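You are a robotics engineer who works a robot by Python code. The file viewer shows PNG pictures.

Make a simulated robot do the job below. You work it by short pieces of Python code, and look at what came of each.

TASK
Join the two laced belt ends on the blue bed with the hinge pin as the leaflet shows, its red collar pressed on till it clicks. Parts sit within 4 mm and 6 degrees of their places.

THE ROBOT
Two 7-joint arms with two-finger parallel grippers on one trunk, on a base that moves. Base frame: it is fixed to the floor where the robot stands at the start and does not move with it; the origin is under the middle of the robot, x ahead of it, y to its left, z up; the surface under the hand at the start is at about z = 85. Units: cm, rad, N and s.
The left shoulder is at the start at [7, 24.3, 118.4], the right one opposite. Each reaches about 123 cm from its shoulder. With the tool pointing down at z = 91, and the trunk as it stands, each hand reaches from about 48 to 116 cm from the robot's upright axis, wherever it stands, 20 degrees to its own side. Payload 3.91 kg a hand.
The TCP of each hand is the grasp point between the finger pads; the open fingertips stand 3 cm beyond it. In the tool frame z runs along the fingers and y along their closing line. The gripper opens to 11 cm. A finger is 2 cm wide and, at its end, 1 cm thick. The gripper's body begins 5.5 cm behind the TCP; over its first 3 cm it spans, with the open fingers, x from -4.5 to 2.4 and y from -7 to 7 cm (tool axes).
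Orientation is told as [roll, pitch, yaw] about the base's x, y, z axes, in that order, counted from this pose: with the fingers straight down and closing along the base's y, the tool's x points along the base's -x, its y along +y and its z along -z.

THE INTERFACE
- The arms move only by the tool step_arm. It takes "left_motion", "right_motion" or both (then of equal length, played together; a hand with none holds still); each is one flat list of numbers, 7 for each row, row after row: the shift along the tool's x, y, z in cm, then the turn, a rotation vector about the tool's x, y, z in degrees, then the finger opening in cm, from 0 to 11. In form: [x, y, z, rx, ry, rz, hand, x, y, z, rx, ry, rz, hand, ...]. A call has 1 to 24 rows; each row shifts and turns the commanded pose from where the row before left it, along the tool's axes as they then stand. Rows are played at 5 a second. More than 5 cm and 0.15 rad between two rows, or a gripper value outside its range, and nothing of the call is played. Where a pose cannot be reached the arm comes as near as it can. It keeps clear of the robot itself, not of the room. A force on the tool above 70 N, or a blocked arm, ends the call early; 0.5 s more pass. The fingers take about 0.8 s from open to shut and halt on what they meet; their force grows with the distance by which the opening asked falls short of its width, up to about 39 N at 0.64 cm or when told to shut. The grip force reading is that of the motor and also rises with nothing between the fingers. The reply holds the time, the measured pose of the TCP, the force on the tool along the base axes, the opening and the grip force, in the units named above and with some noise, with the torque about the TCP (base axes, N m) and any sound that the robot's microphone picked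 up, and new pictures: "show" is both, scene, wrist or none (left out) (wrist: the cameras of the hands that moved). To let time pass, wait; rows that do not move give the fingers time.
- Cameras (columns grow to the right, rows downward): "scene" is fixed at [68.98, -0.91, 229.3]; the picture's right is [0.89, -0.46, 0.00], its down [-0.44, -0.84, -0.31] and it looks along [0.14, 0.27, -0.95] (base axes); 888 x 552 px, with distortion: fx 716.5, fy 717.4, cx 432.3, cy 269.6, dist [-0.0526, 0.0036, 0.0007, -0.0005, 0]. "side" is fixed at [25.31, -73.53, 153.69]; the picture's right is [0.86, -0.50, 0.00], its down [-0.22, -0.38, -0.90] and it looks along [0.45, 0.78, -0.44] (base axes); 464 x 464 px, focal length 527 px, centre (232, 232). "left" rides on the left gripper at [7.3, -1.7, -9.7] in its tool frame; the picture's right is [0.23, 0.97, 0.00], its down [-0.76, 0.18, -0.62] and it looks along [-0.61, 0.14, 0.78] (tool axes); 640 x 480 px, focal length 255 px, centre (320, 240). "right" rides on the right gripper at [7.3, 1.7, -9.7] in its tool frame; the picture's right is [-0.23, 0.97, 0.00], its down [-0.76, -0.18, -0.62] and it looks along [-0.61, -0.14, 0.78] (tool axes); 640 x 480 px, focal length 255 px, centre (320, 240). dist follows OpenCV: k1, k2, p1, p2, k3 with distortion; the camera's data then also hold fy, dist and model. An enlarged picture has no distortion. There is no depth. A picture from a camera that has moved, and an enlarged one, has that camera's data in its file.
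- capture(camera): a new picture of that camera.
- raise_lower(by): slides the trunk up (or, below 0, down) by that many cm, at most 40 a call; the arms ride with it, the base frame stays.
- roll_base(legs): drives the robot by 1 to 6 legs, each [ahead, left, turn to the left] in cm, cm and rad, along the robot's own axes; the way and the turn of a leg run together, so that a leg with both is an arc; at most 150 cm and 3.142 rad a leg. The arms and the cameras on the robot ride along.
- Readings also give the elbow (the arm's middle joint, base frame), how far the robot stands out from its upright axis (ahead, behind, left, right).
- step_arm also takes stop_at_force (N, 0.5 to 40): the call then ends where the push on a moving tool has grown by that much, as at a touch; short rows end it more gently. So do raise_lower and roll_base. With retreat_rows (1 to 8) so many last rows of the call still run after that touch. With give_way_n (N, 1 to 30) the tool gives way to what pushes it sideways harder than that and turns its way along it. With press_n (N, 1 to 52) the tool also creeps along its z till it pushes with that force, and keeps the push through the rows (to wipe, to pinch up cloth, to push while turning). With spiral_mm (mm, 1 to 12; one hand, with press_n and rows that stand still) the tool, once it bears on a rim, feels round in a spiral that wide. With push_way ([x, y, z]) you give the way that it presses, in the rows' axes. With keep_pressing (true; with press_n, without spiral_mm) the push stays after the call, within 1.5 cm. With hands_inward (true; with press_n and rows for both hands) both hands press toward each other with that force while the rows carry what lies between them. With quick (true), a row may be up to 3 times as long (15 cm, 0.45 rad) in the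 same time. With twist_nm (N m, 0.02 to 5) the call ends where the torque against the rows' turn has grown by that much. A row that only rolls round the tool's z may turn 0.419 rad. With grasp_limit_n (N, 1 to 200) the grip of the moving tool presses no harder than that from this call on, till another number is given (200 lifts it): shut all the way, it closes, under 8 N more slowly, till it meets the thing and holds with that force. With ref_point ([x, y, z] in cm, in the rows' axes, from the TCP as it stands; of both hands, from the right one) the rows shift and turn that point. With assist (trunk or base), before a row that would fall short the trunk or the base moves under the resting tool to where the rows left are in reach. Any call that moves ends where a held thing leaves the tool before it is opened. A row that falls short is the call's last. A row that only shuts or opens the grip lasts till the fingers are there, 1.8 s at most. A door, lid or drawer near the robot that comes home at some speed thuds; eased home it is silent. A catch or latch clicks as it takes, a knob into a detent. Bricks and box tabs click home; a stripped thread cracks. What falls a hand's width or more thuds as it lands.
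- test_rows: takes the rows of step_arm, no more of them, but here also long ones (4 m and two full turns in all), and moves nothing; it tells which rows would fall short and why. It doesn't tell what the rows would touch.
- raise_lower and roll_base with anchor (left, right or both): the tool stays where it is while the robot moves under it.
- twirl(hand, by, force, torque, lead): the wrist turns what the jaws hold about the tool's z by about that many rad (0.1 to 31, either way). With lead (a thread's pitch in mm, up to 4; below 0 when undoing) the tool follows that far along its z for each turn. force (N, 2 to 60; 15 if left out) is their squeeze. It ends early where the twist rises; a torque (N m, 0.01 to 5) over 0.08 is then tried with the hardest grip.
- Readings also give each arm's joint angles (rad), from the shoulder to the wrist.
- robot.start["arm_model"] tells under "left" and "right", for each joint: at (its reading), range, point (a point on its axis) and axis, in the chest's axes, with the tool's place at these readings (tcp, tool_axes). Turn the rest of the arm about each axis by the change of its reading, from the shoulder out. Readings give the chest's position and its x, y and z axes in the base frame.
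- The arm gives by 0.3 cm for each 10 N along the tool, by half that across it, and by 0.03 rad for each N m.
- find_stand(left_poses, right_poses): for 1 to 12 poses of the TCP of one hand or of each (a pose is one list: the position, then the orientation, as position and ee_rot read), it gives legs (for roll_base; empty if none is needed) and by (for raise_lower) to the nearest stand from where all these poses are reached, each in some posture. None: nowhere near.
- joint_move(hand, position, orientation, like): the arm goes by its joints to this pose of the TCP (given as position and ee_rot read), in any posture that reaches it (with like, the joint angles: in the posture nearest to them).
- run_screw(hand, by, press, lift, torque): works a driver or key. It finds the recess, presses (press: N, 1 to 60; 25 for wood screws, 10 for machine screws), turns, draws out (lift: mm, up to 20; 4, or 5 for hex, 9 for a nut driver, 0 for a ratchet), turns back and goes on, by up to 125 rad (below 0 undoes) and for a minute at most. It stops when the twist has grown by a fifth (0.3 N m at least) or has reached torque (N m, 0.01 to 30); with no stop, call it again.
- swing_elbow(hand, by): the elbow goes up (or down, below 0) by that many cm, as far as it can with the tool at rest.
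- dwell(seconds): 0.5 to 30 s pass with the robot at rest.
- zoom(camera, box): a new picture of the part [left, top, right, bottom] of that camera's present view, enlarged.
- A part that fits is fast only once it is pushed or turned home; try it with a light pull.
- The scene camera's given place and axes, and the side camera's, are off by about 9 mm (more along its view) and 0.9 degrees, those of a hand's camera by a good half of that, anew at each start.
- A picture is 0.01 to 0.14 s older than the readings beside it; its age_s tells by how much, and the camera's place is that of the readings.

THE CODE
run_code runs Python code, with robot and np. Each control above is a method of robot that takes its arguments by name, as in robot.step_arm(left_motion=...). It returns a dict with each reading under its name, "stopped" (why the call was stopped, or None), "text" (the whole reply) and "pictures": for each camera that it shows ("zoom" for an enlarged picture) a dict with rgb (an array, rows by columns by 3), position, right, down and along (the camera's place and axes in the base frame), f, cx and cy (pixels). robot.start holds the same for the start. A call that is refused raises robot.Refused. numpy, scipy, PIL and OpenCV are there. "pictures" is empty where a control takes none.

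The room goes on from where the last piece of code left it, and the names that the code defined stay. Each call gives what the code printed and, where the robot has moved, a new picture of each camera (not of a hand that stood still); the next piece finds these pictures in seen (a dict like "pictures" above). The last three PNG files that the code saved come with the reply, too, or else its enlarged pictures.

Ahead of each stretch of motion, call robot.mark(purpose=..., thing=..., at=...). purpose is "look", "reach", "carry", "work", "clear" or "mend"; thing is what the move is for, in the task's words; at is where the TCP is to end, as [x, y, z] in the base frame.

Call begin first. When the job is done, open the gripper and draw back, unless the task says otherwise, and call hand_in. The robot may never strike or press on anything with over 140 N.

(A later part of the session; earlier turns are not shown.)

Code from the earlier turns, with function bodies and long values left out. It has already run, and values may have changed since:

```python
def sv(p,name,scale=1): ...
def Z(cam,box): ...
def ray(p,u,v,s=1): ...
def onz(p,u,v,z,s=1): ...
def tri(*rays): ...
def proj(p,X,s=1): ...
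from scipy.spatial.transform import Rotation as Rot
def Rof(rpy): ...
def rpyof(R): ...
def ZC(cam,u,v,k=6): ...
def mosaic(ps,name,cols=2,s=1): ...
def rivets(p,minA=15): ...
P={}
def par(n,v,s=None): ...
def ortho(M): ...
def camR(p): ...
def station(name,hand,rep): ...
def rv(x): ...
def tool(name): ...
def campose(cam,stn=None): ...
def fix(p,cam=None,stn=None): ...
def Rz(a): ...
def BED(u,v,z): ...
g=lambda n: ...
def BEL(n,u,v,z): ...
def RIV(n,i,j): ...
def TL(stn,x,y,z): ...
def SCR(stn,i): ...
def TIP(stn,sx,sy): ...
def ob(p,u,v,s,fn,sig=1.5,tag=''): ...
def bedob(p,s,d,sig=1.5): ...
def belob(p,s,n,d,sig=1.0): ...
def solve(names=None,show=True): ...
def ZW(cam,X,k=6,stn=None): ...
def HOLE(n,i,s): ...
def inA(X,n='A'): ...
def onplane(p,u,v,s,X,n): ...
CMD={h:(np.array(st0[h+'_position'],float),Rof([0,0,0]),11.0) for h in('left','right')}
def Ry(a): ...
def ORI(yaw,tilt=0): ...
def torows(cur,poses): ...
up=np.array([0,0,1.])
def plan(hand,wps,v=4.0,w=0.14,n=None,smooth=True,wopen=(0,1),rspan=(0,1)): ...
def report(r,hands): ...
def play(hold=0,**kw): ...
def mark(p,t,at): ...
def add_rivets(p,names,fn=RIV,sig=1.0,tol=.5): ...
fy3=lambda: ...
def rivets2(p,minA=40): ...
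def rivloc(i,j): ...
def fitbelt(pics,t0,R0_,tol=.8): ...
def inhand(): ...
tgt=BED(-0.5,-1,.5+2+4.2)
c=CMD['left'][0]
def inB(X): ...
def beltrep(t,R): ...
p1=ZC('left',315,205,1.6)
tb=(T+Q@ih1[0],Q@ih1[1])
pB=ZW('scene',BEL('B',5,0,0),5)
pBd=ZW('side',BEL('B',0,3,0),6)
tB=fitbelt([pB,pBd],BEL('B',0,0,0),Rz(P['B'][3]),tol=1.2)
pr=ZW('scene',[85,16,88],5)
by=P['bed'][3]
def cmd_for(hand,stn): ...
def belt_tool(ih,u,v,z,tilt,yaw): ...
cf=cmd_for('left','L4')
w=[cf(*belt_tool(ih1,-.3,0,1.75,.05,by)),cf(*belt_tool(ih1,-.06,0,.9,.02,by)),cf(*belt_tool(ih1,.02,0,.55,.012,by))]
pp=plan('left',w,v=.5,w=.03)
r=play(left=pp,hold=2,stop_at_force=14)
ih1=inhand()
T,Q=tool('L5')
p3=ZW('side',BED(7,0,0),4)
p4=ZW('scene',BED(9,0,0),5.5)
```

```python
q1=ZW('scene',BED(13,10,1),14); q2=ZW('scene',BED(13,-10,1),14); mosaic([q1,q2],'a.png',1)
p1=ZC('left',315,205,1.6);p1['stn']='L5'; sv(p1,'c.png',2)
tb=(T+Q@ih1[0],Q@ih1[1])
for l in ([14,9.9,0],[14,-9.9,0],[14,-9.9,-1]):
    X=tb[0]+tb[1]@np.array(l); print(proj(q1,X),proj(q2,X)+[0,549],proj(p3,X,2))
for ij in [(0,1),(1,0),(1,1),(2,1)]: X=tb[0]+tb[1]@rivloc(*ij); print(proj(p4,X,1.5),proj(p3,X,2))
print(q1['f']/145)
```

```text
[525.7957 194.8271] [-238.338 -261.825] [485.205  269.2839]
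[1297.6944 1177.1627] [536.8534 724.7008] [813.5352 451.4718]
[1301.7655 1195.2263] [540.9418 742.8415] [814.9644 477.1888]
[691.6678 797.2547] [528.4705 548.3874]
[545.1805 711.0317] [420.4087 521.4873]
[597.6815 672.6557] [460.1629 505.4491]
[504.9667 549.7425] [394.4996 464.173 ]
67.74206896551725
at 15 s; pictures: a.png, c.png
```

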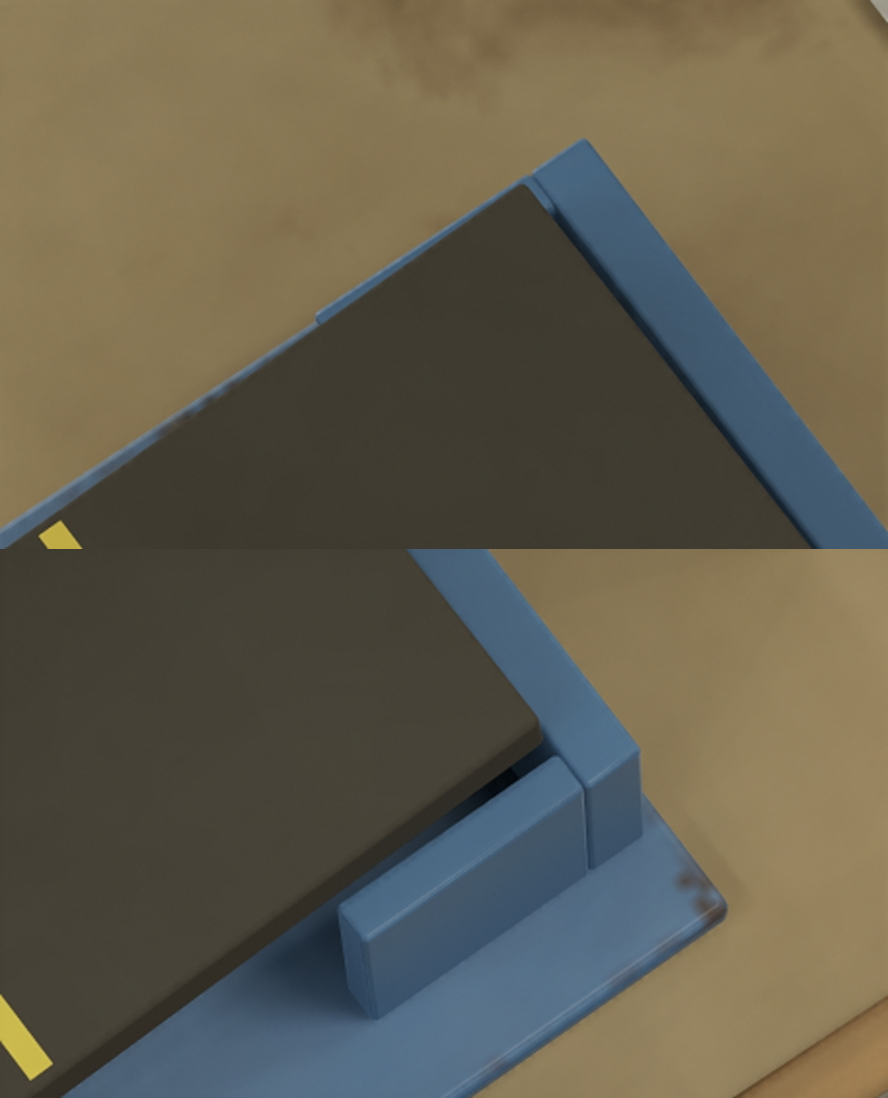

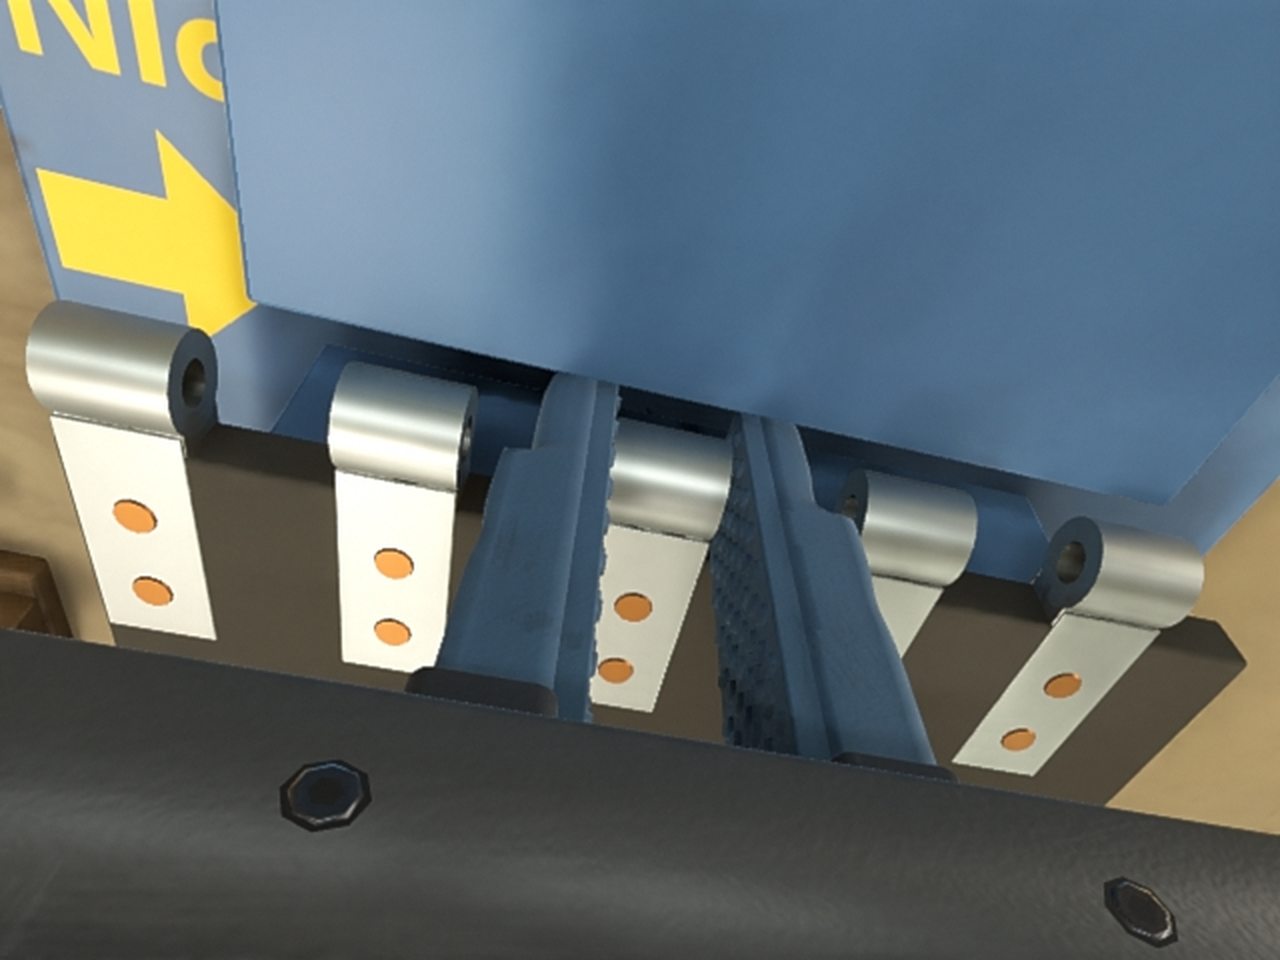

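```python
c,R,_=CMD['left']; U=Rz(by)
tgt=c+U@np.array([-.25,-.06,1.1])
mark('mend','first belt end',tgt)
r=play(left=plan('left',[(c+U@np.array([-.2,0,.9]),),(tgt,Rz(-.007)@R)],v=.6),hold=2)
ih1=inhand(); station('L6','left',r)
T,Q=tool('L6'); tb=(T+Q@ih1[0],Q@ih1[1]); beltrep(*tb)
q1=ZW('scene',BED(13,10,1),14); q2=ZW('scene',BED(13,-10,1),14); mosaic([q1,q2],'a.png',1)
p3=ZW('side',BED(7,0,0),4); sv(p3,'b.png',2)
for l in ([14,9.9,0],[14,-9.9,0],[14,-9.9,-1]):
    X=tb[0]+tb[1]@np.array(l); print(proj(q1,X),proj(q2,X)+[0,549],proj(p3,X,2))
```

```text
t 16.8 stopped: None ["left joints allow a turn about the tool's z of: [3.84, -2.094]"]
left [69.94 46.72 92.32] err [-0.25  0.14  0.07] [-0.002  0.005  0.009] F [-0.6, 1.7, -5.8] M [-0.13, 0.36, 0.15] w 1.82 g 39.3 q [1.134, 1.25, -1.173, 1.957, 1.367, -1.534, 0.831] elbow [25.98, 74.38, 111.02]
chest [1.06, 0.4, 118.08]
n 7 rms 0.05972091450846496
axis in tool [-0.0982  0.0287  2.0098] rot [0.0024 0.1179 0.0017]
axis ends [-0.3419 -9.9756  1.2585] [-0.4638  9.824   1.2461] back bottom [14.6389 -9.884   0.3554] [14.5171  9.9157  0.343 ]
[530.3544 216.4961] [-233.7598 -240.0636] [486.1327 286.4242]
[1288.052  1196.5369] [527.1699 744.1577] [809.3743 463.2773]
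[1288.4765 1218.3652] [527.5962 766.0791] [809.2468 489.8167]
at 17 s; pictures: scene, left, side, a.png, b.png
```

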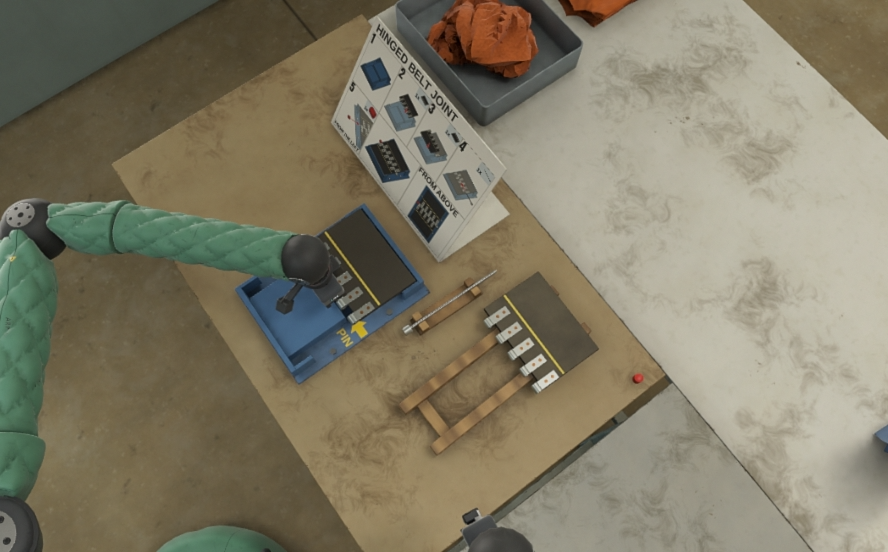

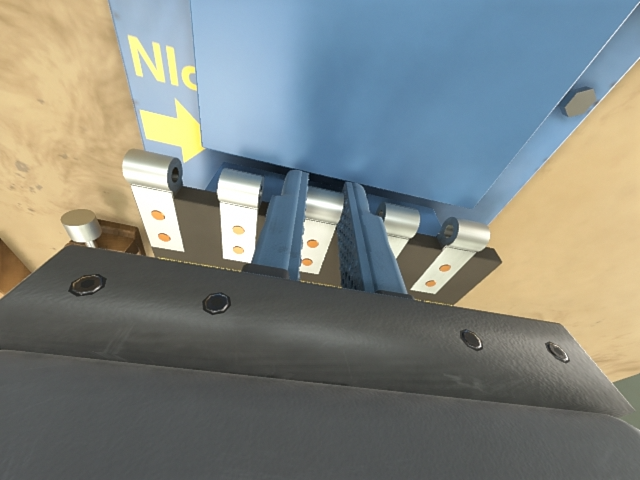

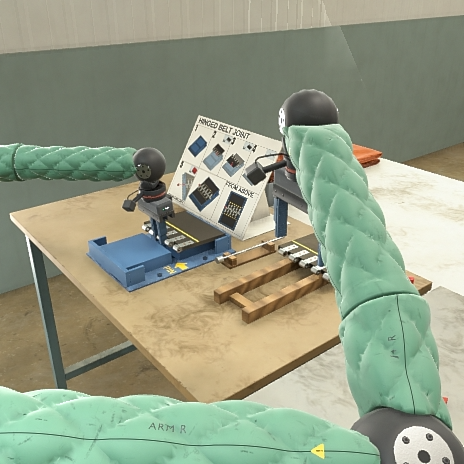

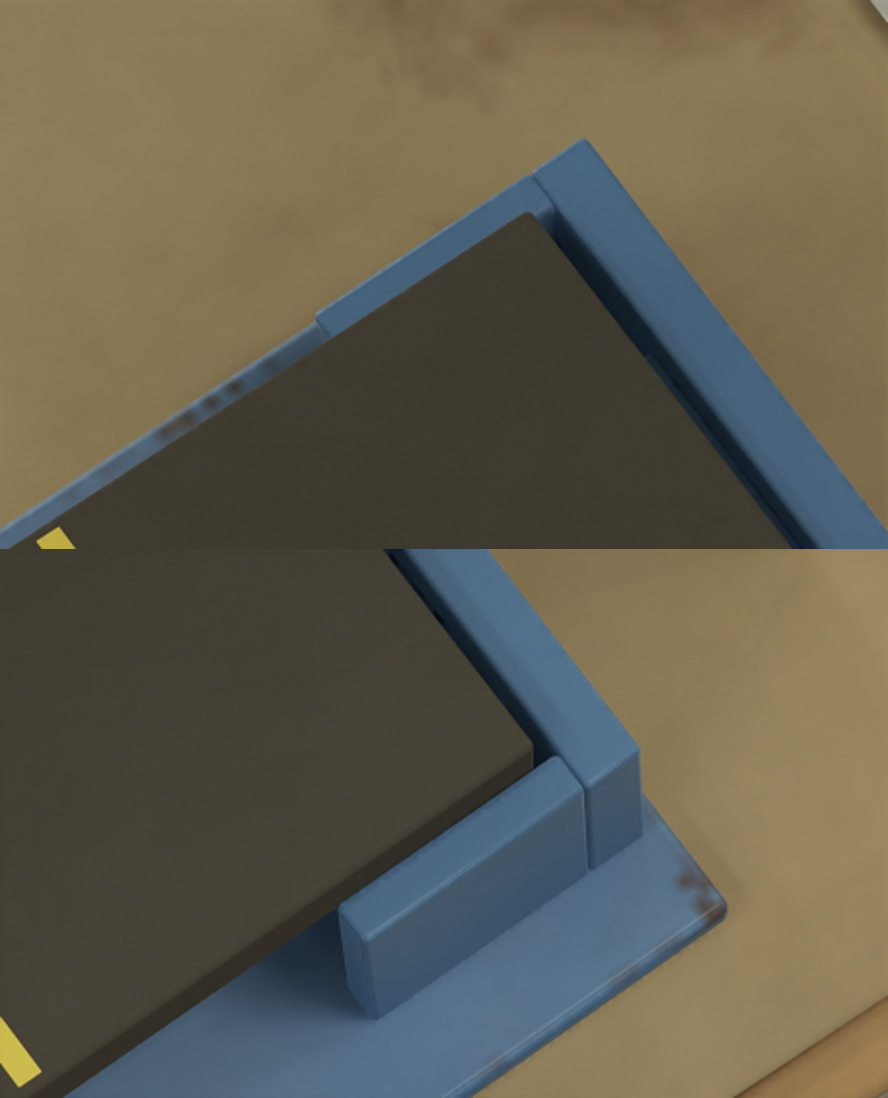

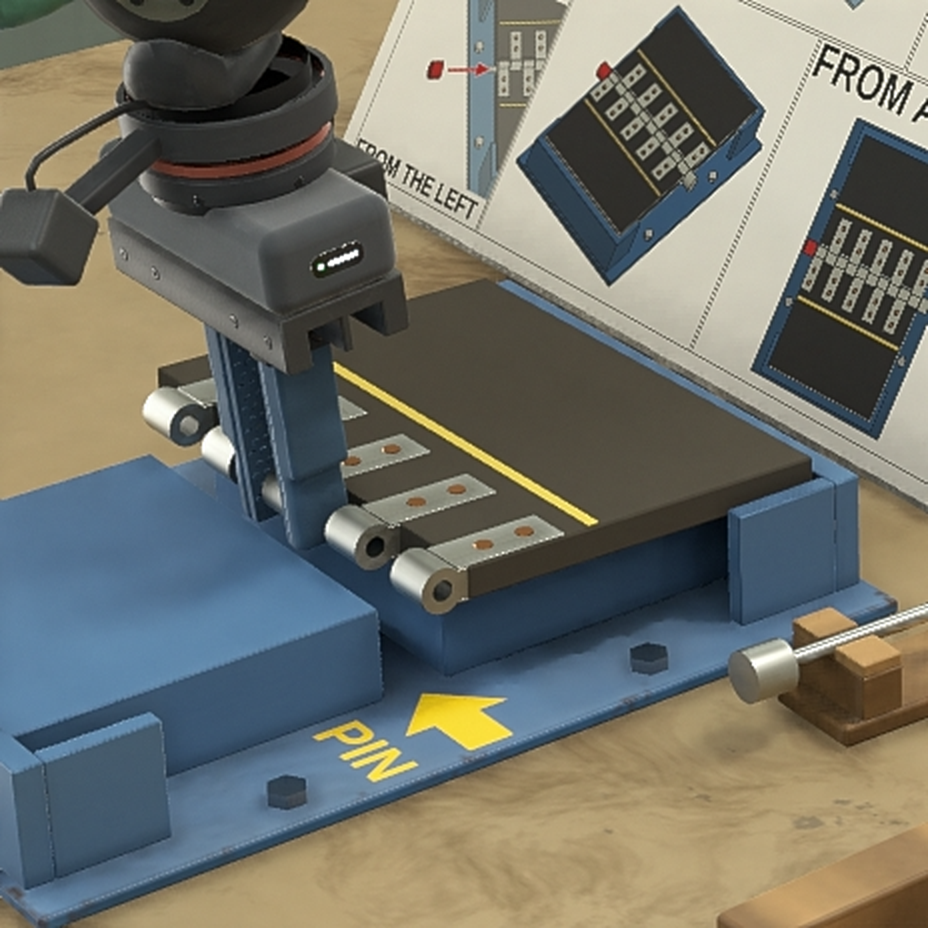

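```python
c,R,_=CMD['left']
tgt=c+U@np.array([.45,.1,-.85])
mark('carry','first belt end',tgt)
r=play(left=plan('left',[(c+U@np.array([.3,.1,-.3]),Rz(.002)@R),(tgt,)],v=.3),hold=2,stop_at_force=16)
ih1=inhand(); station('L7','left',r)
T,Q=tool('L7'); tb=(T+Q@ih1[0],Q@ih1[1]); beltrep(*tb)
q1=ZW('scene',BED(13,10,1),14); q2=ZW('scene',BED(13,-10,1),14); mosaic([q1,q2],'a.png',1)
p3=ZW('side',BED(7,0,0),4); sv(p3,'b.png',2)
for l in ([14,9.9,0],[14,-9.9,0],[14,-9.9,-1]):
    X=tb[0]+tb[1]@np.array(l); print(proj(q1,X),proj(q2,X)+[0,549],proj(p3,X,2))
```

```text
t 18.5 stopped: None ["left joints allow a turn about the tool's z of: [3.84, -2.094]"]
left [70.21 46.63 91.76] err [-0.41 -0.12  0.36] [ 0.001 -0.007  0.005] F [-6.2, 3.0, -2.3] M [0.5, 0.08, 0.24] w 1.82 g 38.7 q [1.126, 1.246, -1.175, 1.95, 1.349, -1.518, 0.824] elbow [26.19, 74.34, 110.55]
chest [0.89, 0.32, 118.34]
n 7 rms 0.13662827805394506
axis in tool [-0.0992  0.0289  2.0168] rot [0.0008 0.1163 0.0008]
axis ends [ -0.0881 -10.1029   0.7002] [-0.1532  9.697   0.6767] back bottom [ 14.9039 -10.0544   0.0006] [14.8388  9.7454 -0.0228]
[555.4213 223.3688] [-208.586  -233.1616] [495.9972 294.6946]
[1309.0654 1203.1833] [548.2729 750.8325] [818.4192 472.2743]
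[1310.1065 1224.4369] [549.3185 772.1767] [818.5884 498.6568]
at 19 s; pictures: scene, left, side, a.png, b.png
```

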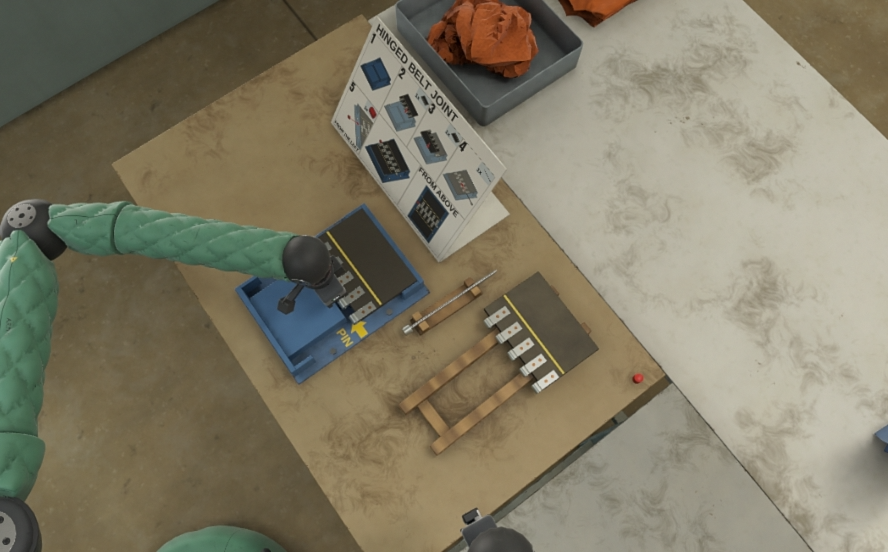

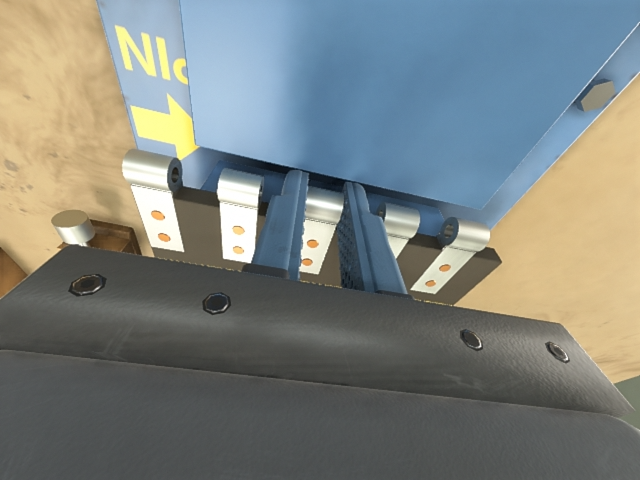

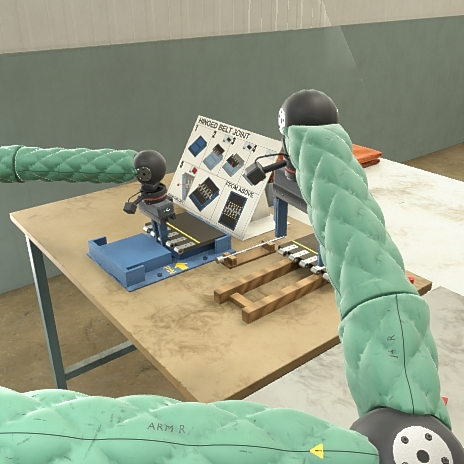

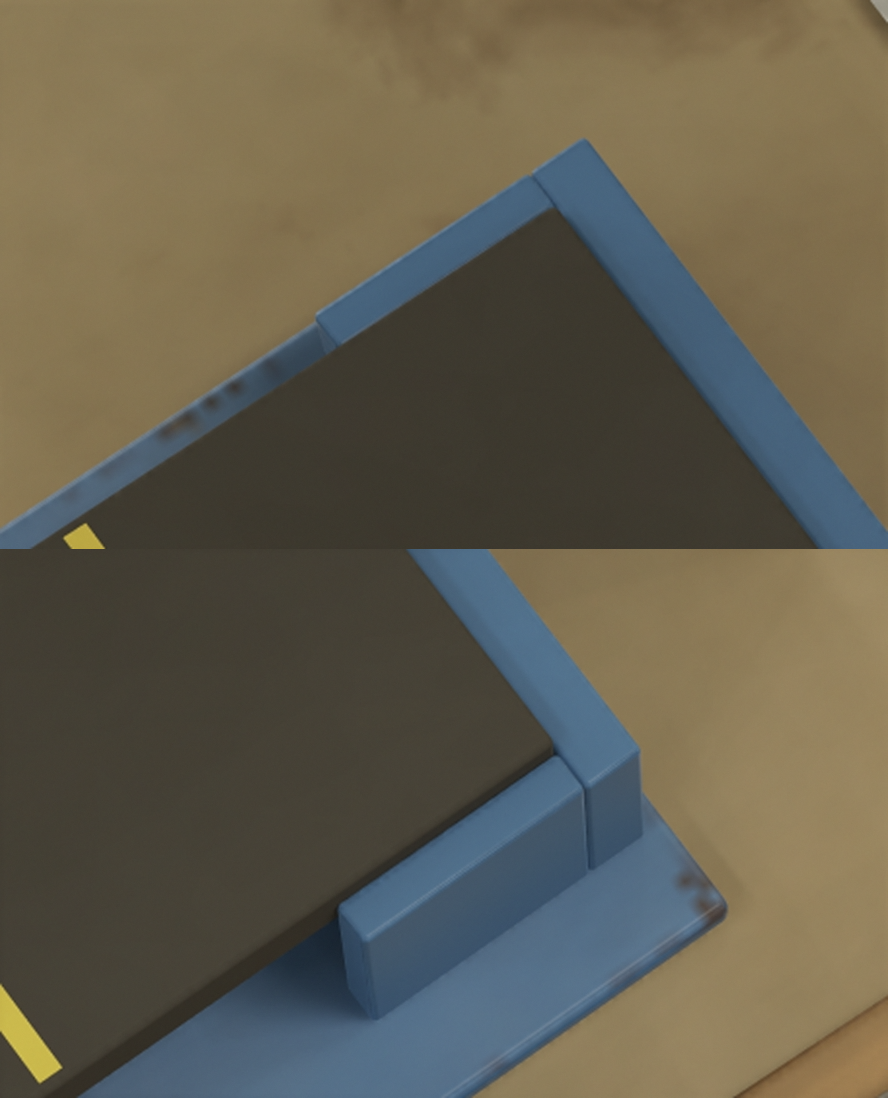

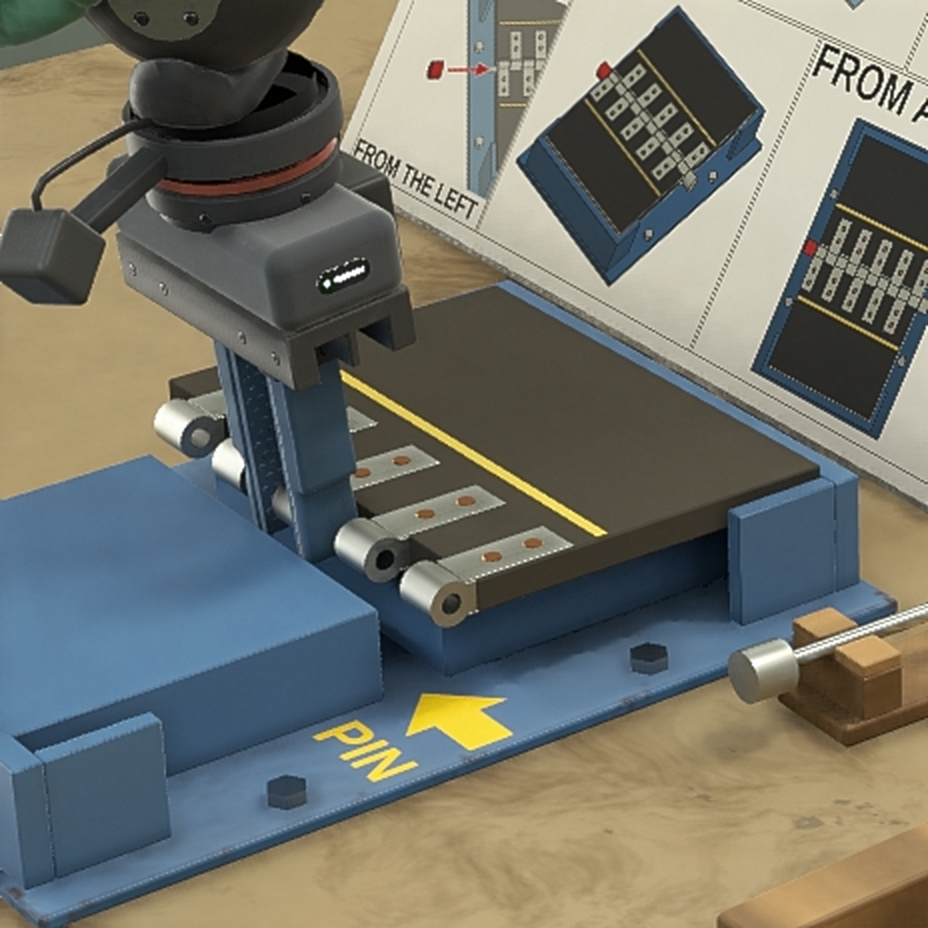

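```python
c,R,_=CMD['left']
mark('clear','first belt end',c+4*up)
c1=c+U@np.array([-.28,0,-.02])
r=play(left=[(c+U@np.array([-.1,0,-.05]),R,2.7),(c1,R,2.7),(c1,R,2.7)])
par('B2',[tB[0][0],tB[0][1],P['A'][2],.1265])
def BEL(n,u,v,z): b=P[n]; return np.array([b[0],b[1],P['A'][2] if n=='B' else b[2]])+Rz(b[3])@np.array([u,v,z])
tgt=BEL('B2',-1.6,-1,-.5+3+2.2)+np.array([.15,-.1,-.15])
mark('reach','second belt end',tgt)
pp=plan('left',[(c1+U@np.array([-.25,0,2.0]),)],v=1.0,n=3); cur=CMD['left']; CMD['left']=pp[-1]
pp+=plan('left',[(c1+U@np.array([-.3,0,5.5]),),(tgt+np.array([-2,2.5,3.]),ORI(P['B2'][3]),3.0),(tgt,)],v=3.5); CMD['left']=cur
r=play(left=pp,hold=1); station('L8','left',r)
p1=ZC('left',305,215,2.2);p1['stn']='L8'; sv(p1,'a.png',1.5)
p3=ZW('side',BED(3,0,0),5); sv(p3,'b.png',2)
p4=ZW('scene',BED(7,0,0),4.8); sv(p4,'c.png',1.5)
```

```text
t 19.9 stopped: None ["left joints allow a turn about the tool's z of: [3.84, -2.094]"]
left [70.15 46.77 91.63] err [-0.19  0.06  0.25] [0.007 0.001 0.003] F [0.9, -0.5, 0.0] M [-0.03, -0.02, -0.02] w 2.69 g 0.1 q [1.124, 1.248, -1.175, 1.95, 1.351, -1.524, 0.824] elbow [26.19, 74.34, 110.55]
chest [1.12, 0.32, 118.12]
t 23.9 stopped: None ["left joints allow a turn about the tool's z of: [3.84, -2.269]"]
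left [95.95 17.79 94.05] err [-0.12  0.09  0.36] [-0.001  0.002  0.006] F [0.1, -0.4, 0.1] M [0.03, 0.0, -0.01] w 2.99 g 0.1 q [1.34, 0.51, -1.25, 1.274, 1.309, -1.7, 0.846] elbow [54.8, 47.55, 108.26]
chest [1.35, -0.06, 118.3]
at 24 s; pictures: scene, left, side, a.png, b.png, c.png
```

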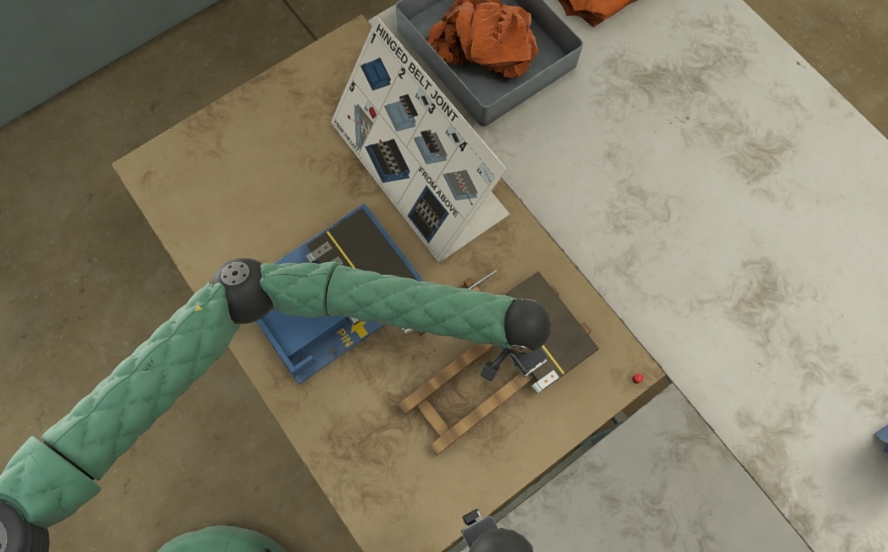

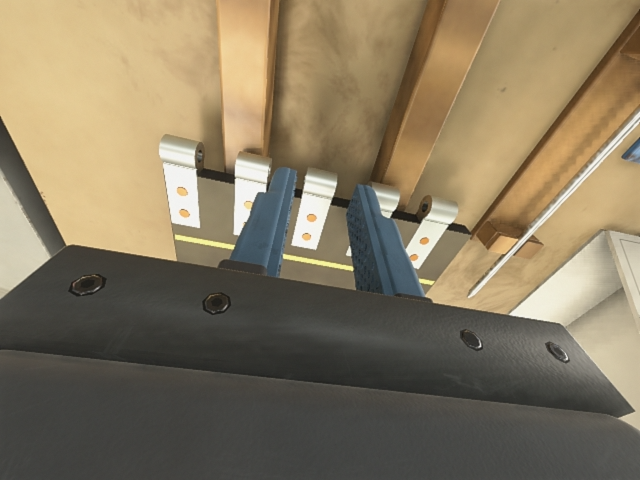

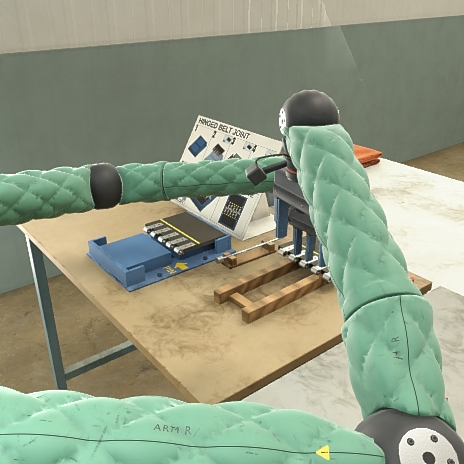

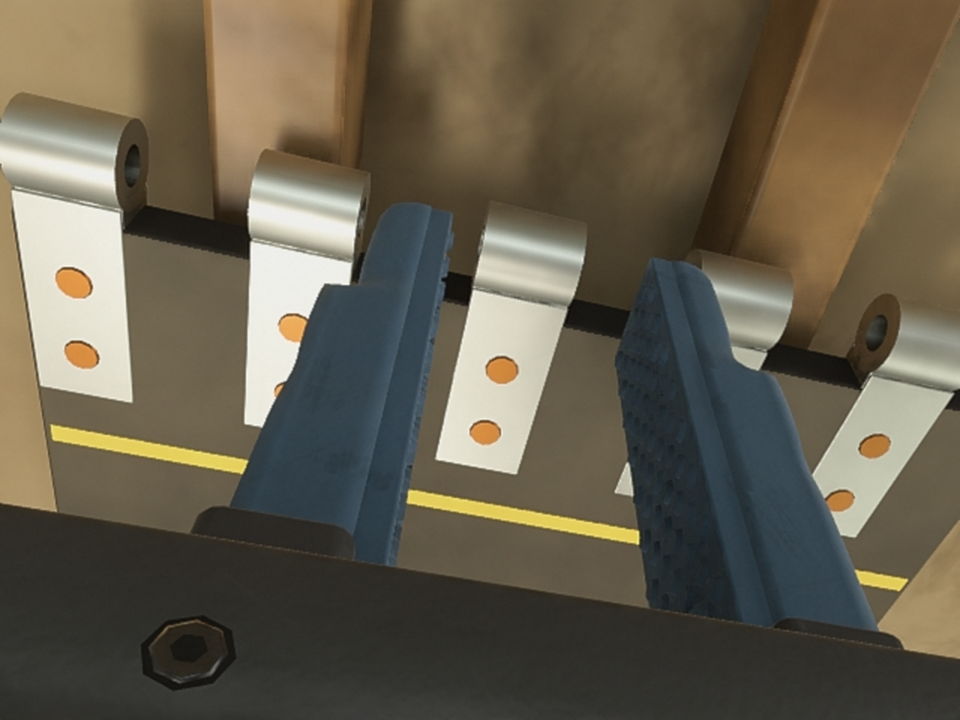

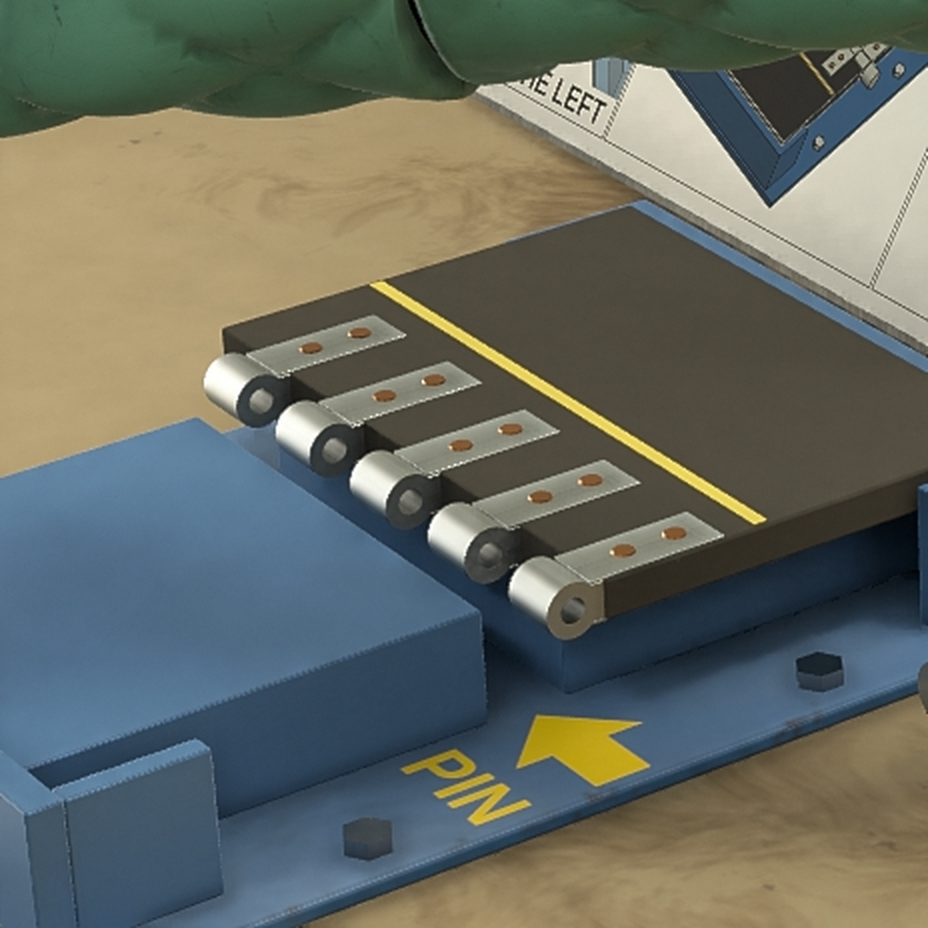

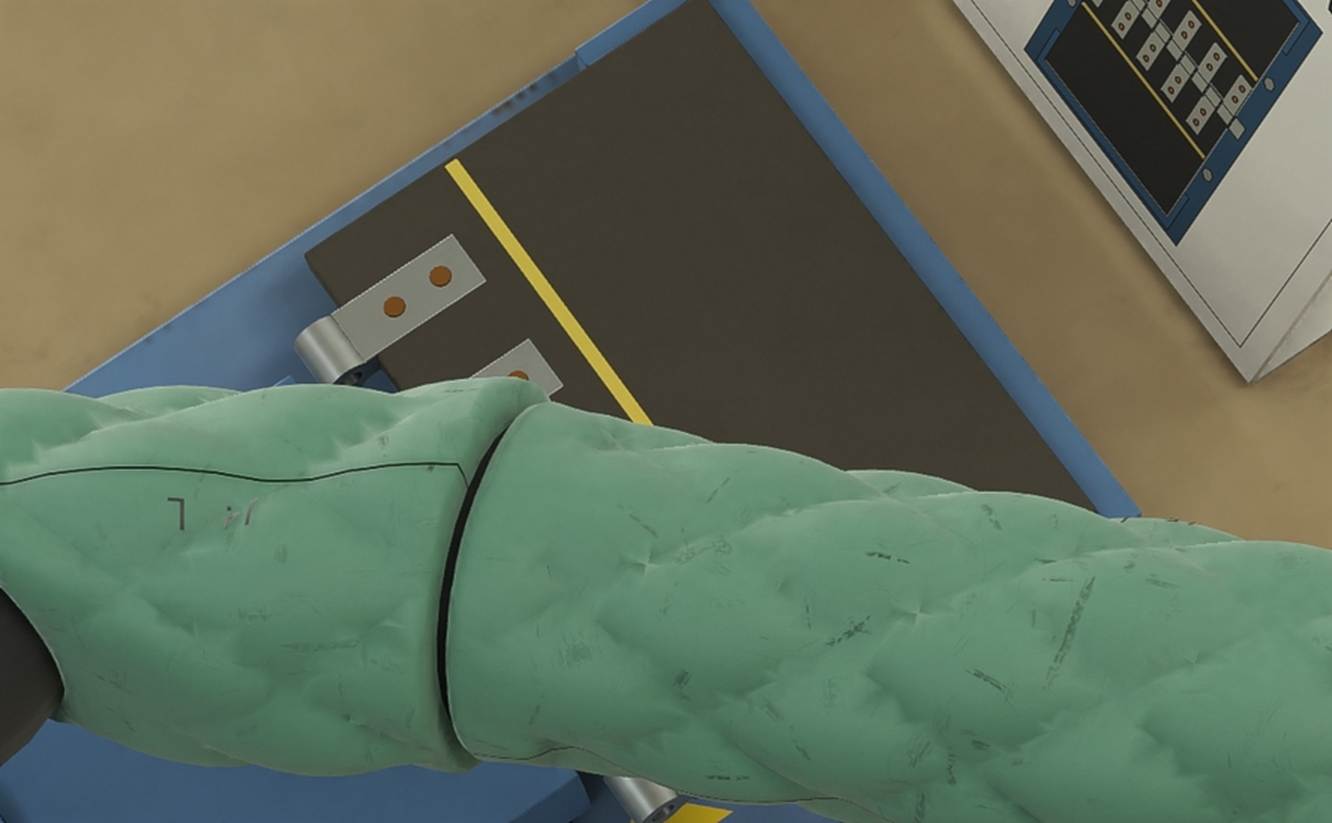

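```python
par('A2',list(BED(1,0,1))+[by])
for i,(a,b,h) in enumerate([((623,550),(674,533),(573,610)),((540,497),(590,480),(490,555)),((461,445),(511,429),(410,501)),((384,396),(434,380),(334,450)),((311,348),(360,332),(260,401))]):
    ob(p3,*a,2,lambda i=i:RIV('A2',i,0),.8,'A2');ob(p3,*b,2,lambda i=i:RIV('A2',i,1),.8,'A2');ob(p3,*h,2,lambda i=i:HOLE('A2',i,-1),.8,'A2h')
ob(p4,394.5,306.5,1.5,lambda:RIV('A2',4,0),.8,'A2');ob(p4,440.5,275.5,1.5,lambda:RIV('A2',4,1),.8,'A2')
add_rivets(pB,['B2']);add_rivets(pBd,['B2'])
q=fix(p1)
for x in rivets2(p1):
    o,d=ray(q,*x); dd,i,j=min((np.linalg.norm(np.cross(RIV('B2',i,j)-o,d)),i,j) for i in range(5) for j in (0,1)); ob(p1,*x,1,lambda i=i,j=j:RIV('B2',i,j),1,'B2')
solve(show=['bed','A2','B2','s_L8','ph','pt'])
by=P['bed'][3];U=Rz(by)
beltrep(P['A2'][:3],Rz(P['A2'][3]))
tipB=Rz(P['B2'][3]).T@(TL('L8',0,0,3)-P['B2'][:3]); print(tipB,Rot.from_matrix(tool('L8')[1]@ORI(P['B2'][3]).T).as_rotvec())
```

```text
B2 4 1 0.02; B2 4 0 0.02; B2 3 1 0.01; B2 3 0 0.01; B2 2 1 0.02; B2 2 0 0.01; B2 1 1 0.02; B2 1 0 0.02; B2 0 1 0.04; B2 0 0 0.03; 10
B2 4 1 0.05; B2 4 0 0.07; B2 3 1 0.02; B2 3 0 0.04; B2 2 1 0.02; B2 2 0 0.02; 6
rms 0.597008069005718
bed [70.4502 47.8502 89.0757  0.148 ] +- [0.0557 0.0602 0.0808 0.0013]
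ph [79.5919 32.3348 87.7333] +- [0.0497 0.0492 0.0818]
pt [102.8749  35.0792  87.6834] +- [0.0723 0.0598 0.0865]
B2 [97.3416 18.9527 89.2108  0.1243] +- [0.0647 0.058  0.087  0.0021]
s_L8 [ 0.0443  0.0478 -0.0414 -0.0002 -0.0001  0.0001] +- [0.0526 0.0502 0.053  0.0018 0.002  0.0018]
A2 [71.5056 47.9623 90.2034  0.1474] +- [0.0654 0.0751 0.0915 0.0023]
bad left L0 ('bmb', 1, -1) [-2.6368  0.871 ]
bad side None ('aw', -1, 0) [0.1103 2.6901]
bad side None hole [0.0996 3.4733]
axis ends [ 0.0543 -9.9442  0.6277] [0.0665 9.8558 0.6277] back bottom [15.0543 -9.9534  0.1277] [15.0665  9.8466  0.1277]
[-1.4807 -0.9419  1.7978] [-0.0011  0.0018  0.0076]
at 24 s; pictures: none, as the robot has not moved
```

```python
UB=Rz(P['B2'][3]); c,R,_=CMD['left']
tgt=c+UB@(np.array([-1.0,-0.98,-1.33])-tipB); R=Rz(-.006)@R
mark('reach','second belt end',tgt)
pp=plan('left',[(tgt-UB@np.array([.45,0,0]),R),(tgt,)],v=1.0)+[(tgt,R,0.0)]
r=play(left=pp,hold=2)
ih0=inhand()
ax=ih0[0]+ih0[1]@np.array([-1,-.98,-.5])
if abs(r['left_width']-1.82)<.1 and 1.9<ax[2]<2.3 and ax[0]>-.15:
    mark('carry','second belt end',BED(0,1,4.3))
    r=play(left=plan('left',[(tgt+4*up,)],v=1.0),hold=1)
    ih1=inhand()
```

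```text
t 26.3 stopped: None ["left joints allow a turn about the tool's z of: [3.84, -2.269]"]
left [96.17 17.69 90.82] err [-0.38 -0.03  0.26] [-0.     0.002  0.003] F [-1.1, 0.8, 0.1] M [0.13, 0.06, 0.1] w 1.81 g 39.1 q [1.311, 0.501, -1.255, 1.253, 1.288, -1.669, 0.826] elbow [54.89, 47.0, 106.9]
chest [1.34, -0.05, 118.3]
n 7 rms 0.14398519789118627
axis in tool [-0.1886  0.0238  2.0915] rot [0.0004 0.0134 0.0036]
at 26 s; pictures: scene, left, side, 116_zoom.png, 117_zoom.png
```

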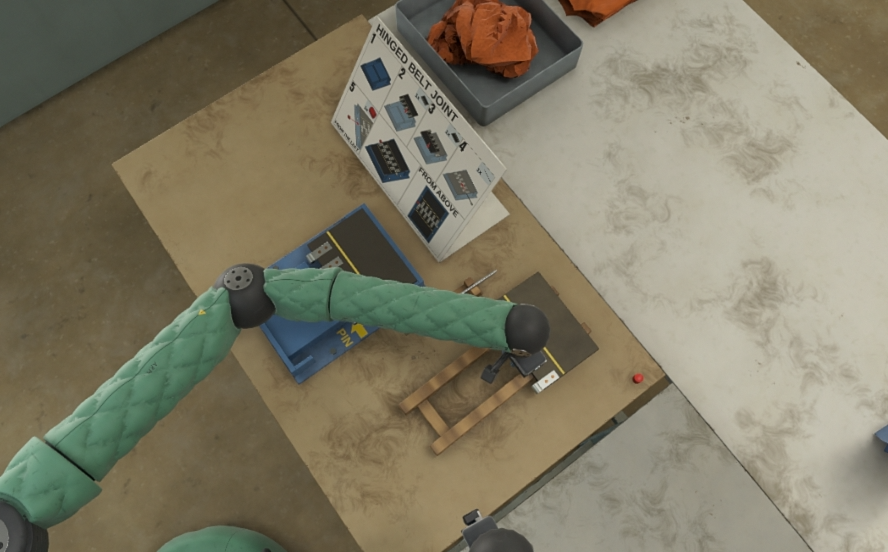

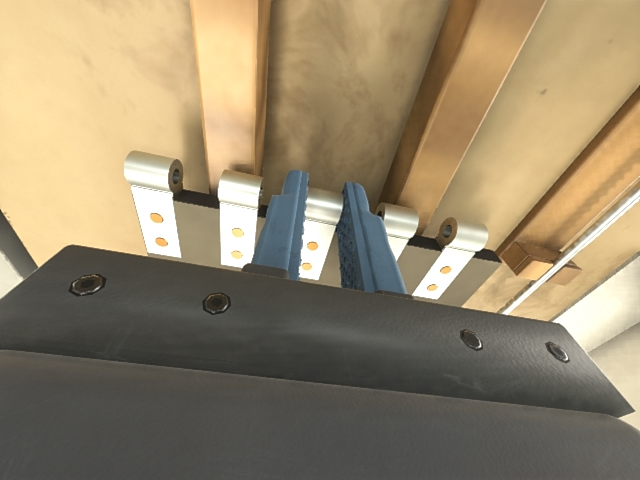

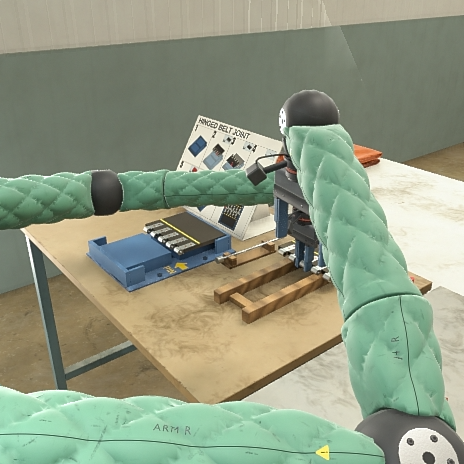

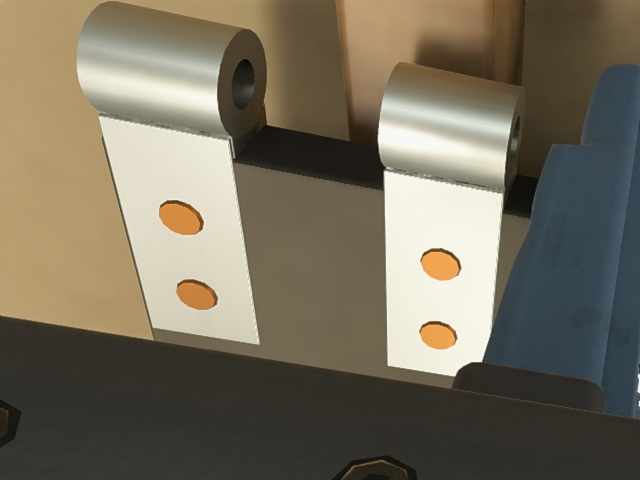

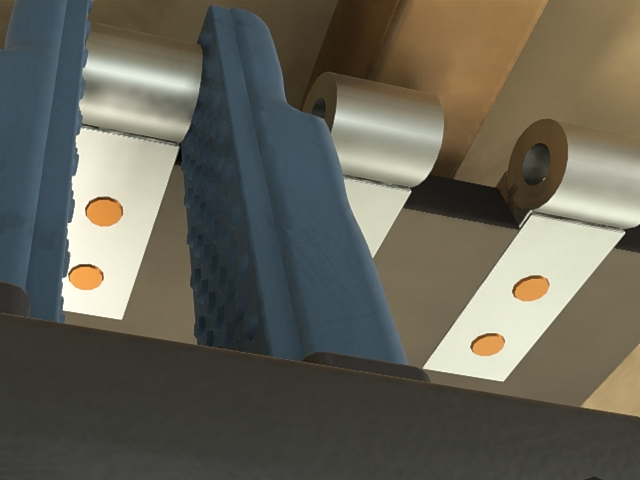

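```python
c,R,_=CMD['left']; tgt=c+UB@np.array([.28,0,0])
mark('reach','second belt end',tgt)
r=play(left=[(c,R,2.2),(tgt,R,2.2),(tgt,R,2.2),(tgt,R,0)],hold=1)
ih0=inhand()
ax=ih0[0]+ih0[1]@np.array([-1,-.98,-.5])
if abs(r['left_width']-1.82)<.1 and 1.9<ax[2]<2.3 and ax[0]>-.11:
    mark('carry','second belt end',BED(0,1,4.3))
    r=play(left=plan('left',[(tgt+4*up,)],v=1.0),hold=1)
    ih1=inhand()
sv(seen['scene'],'a.png',.1)
```

```text
t 28.2 stopped: None ["left joints allow a turn about the tool's z of: [3.665, -2.269]"]
left [96.56 17.63 90.92] err [-0.27 -0.13  0.36] [0.001 0.008 0.005] F [-2.3, 0.3, 1.6] M [-0.28, 0.04, 0.07] w 1.81 g 39.0 q [1.312, 0.492, -1.253, 1.236, 1.29, -1.672, 0.82] elbow [55.11, 46.55, 106.89]
chest [1.3, -0.07, 118.3]
n 7 rms 0.14841671040709553
axis in tool [-0.0576  0.0196  2.116 ] rot [0.0005 0.0052 0.0034]
t 29.7 stopped: stopped in row 6 (left hand): the held thing left the tool; the commanded pose is now the measured one ["left joints allow a turn about the tool's z of: [3.84, -2.269]", 'stopped in row 6 (left hand): the held thing left the tool; the commanded pose is now the measured one']
left [96.59 17.88 94.75] err [-0.24  0.12  0.19] [0.001 0.004 0.005] F [0.4, -0.6, -0.3] M [0.03, -0.01, 0.04] w 0.0 g 30.7 q [1.353, 0.499, -1.251, 1.25, 1.316, -1.705, 0.827] elbow [55.11, 47.0, 109.16]
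chest [1.36, -0.06, 118.32]
Traceback (most recent call last):
  File "code30", line 9, in <module>
    ih1=inhand()
  File "code20", line 29, in inhand
    t,R=fitbelt(pics,np.array([-1,1,1.6]),R0)
        ~~~~~~~^^^^^^^^^^^^^^^^^^^^^^^^^^^^^^
  File "code20", line 24, in fitbelt
    s=least_squares(f,np.zeros(6),loss='soft_l1'); e=f(s.x); t,R=t+s.x[:3],R@rv(s.x[3:])
  File "code20", line 23, in <lambda>
    f=lambda a:np.concatenate([proj(q,t+a[:3]+R@rv(a[3:])@l)-x for q,x,l in M])
               ~~~~~~~~~~~~~~^^^^^^^^^^^^^^^^^^^^^^^^^^^^^^^^^^^^^^^^^^^^^^^^^^
ValueError: need at least one array to concatenate
at 30 s; pictures: scene, left, side, 121_zoom.png, 123_zoom.png, 124_zoom.png
```

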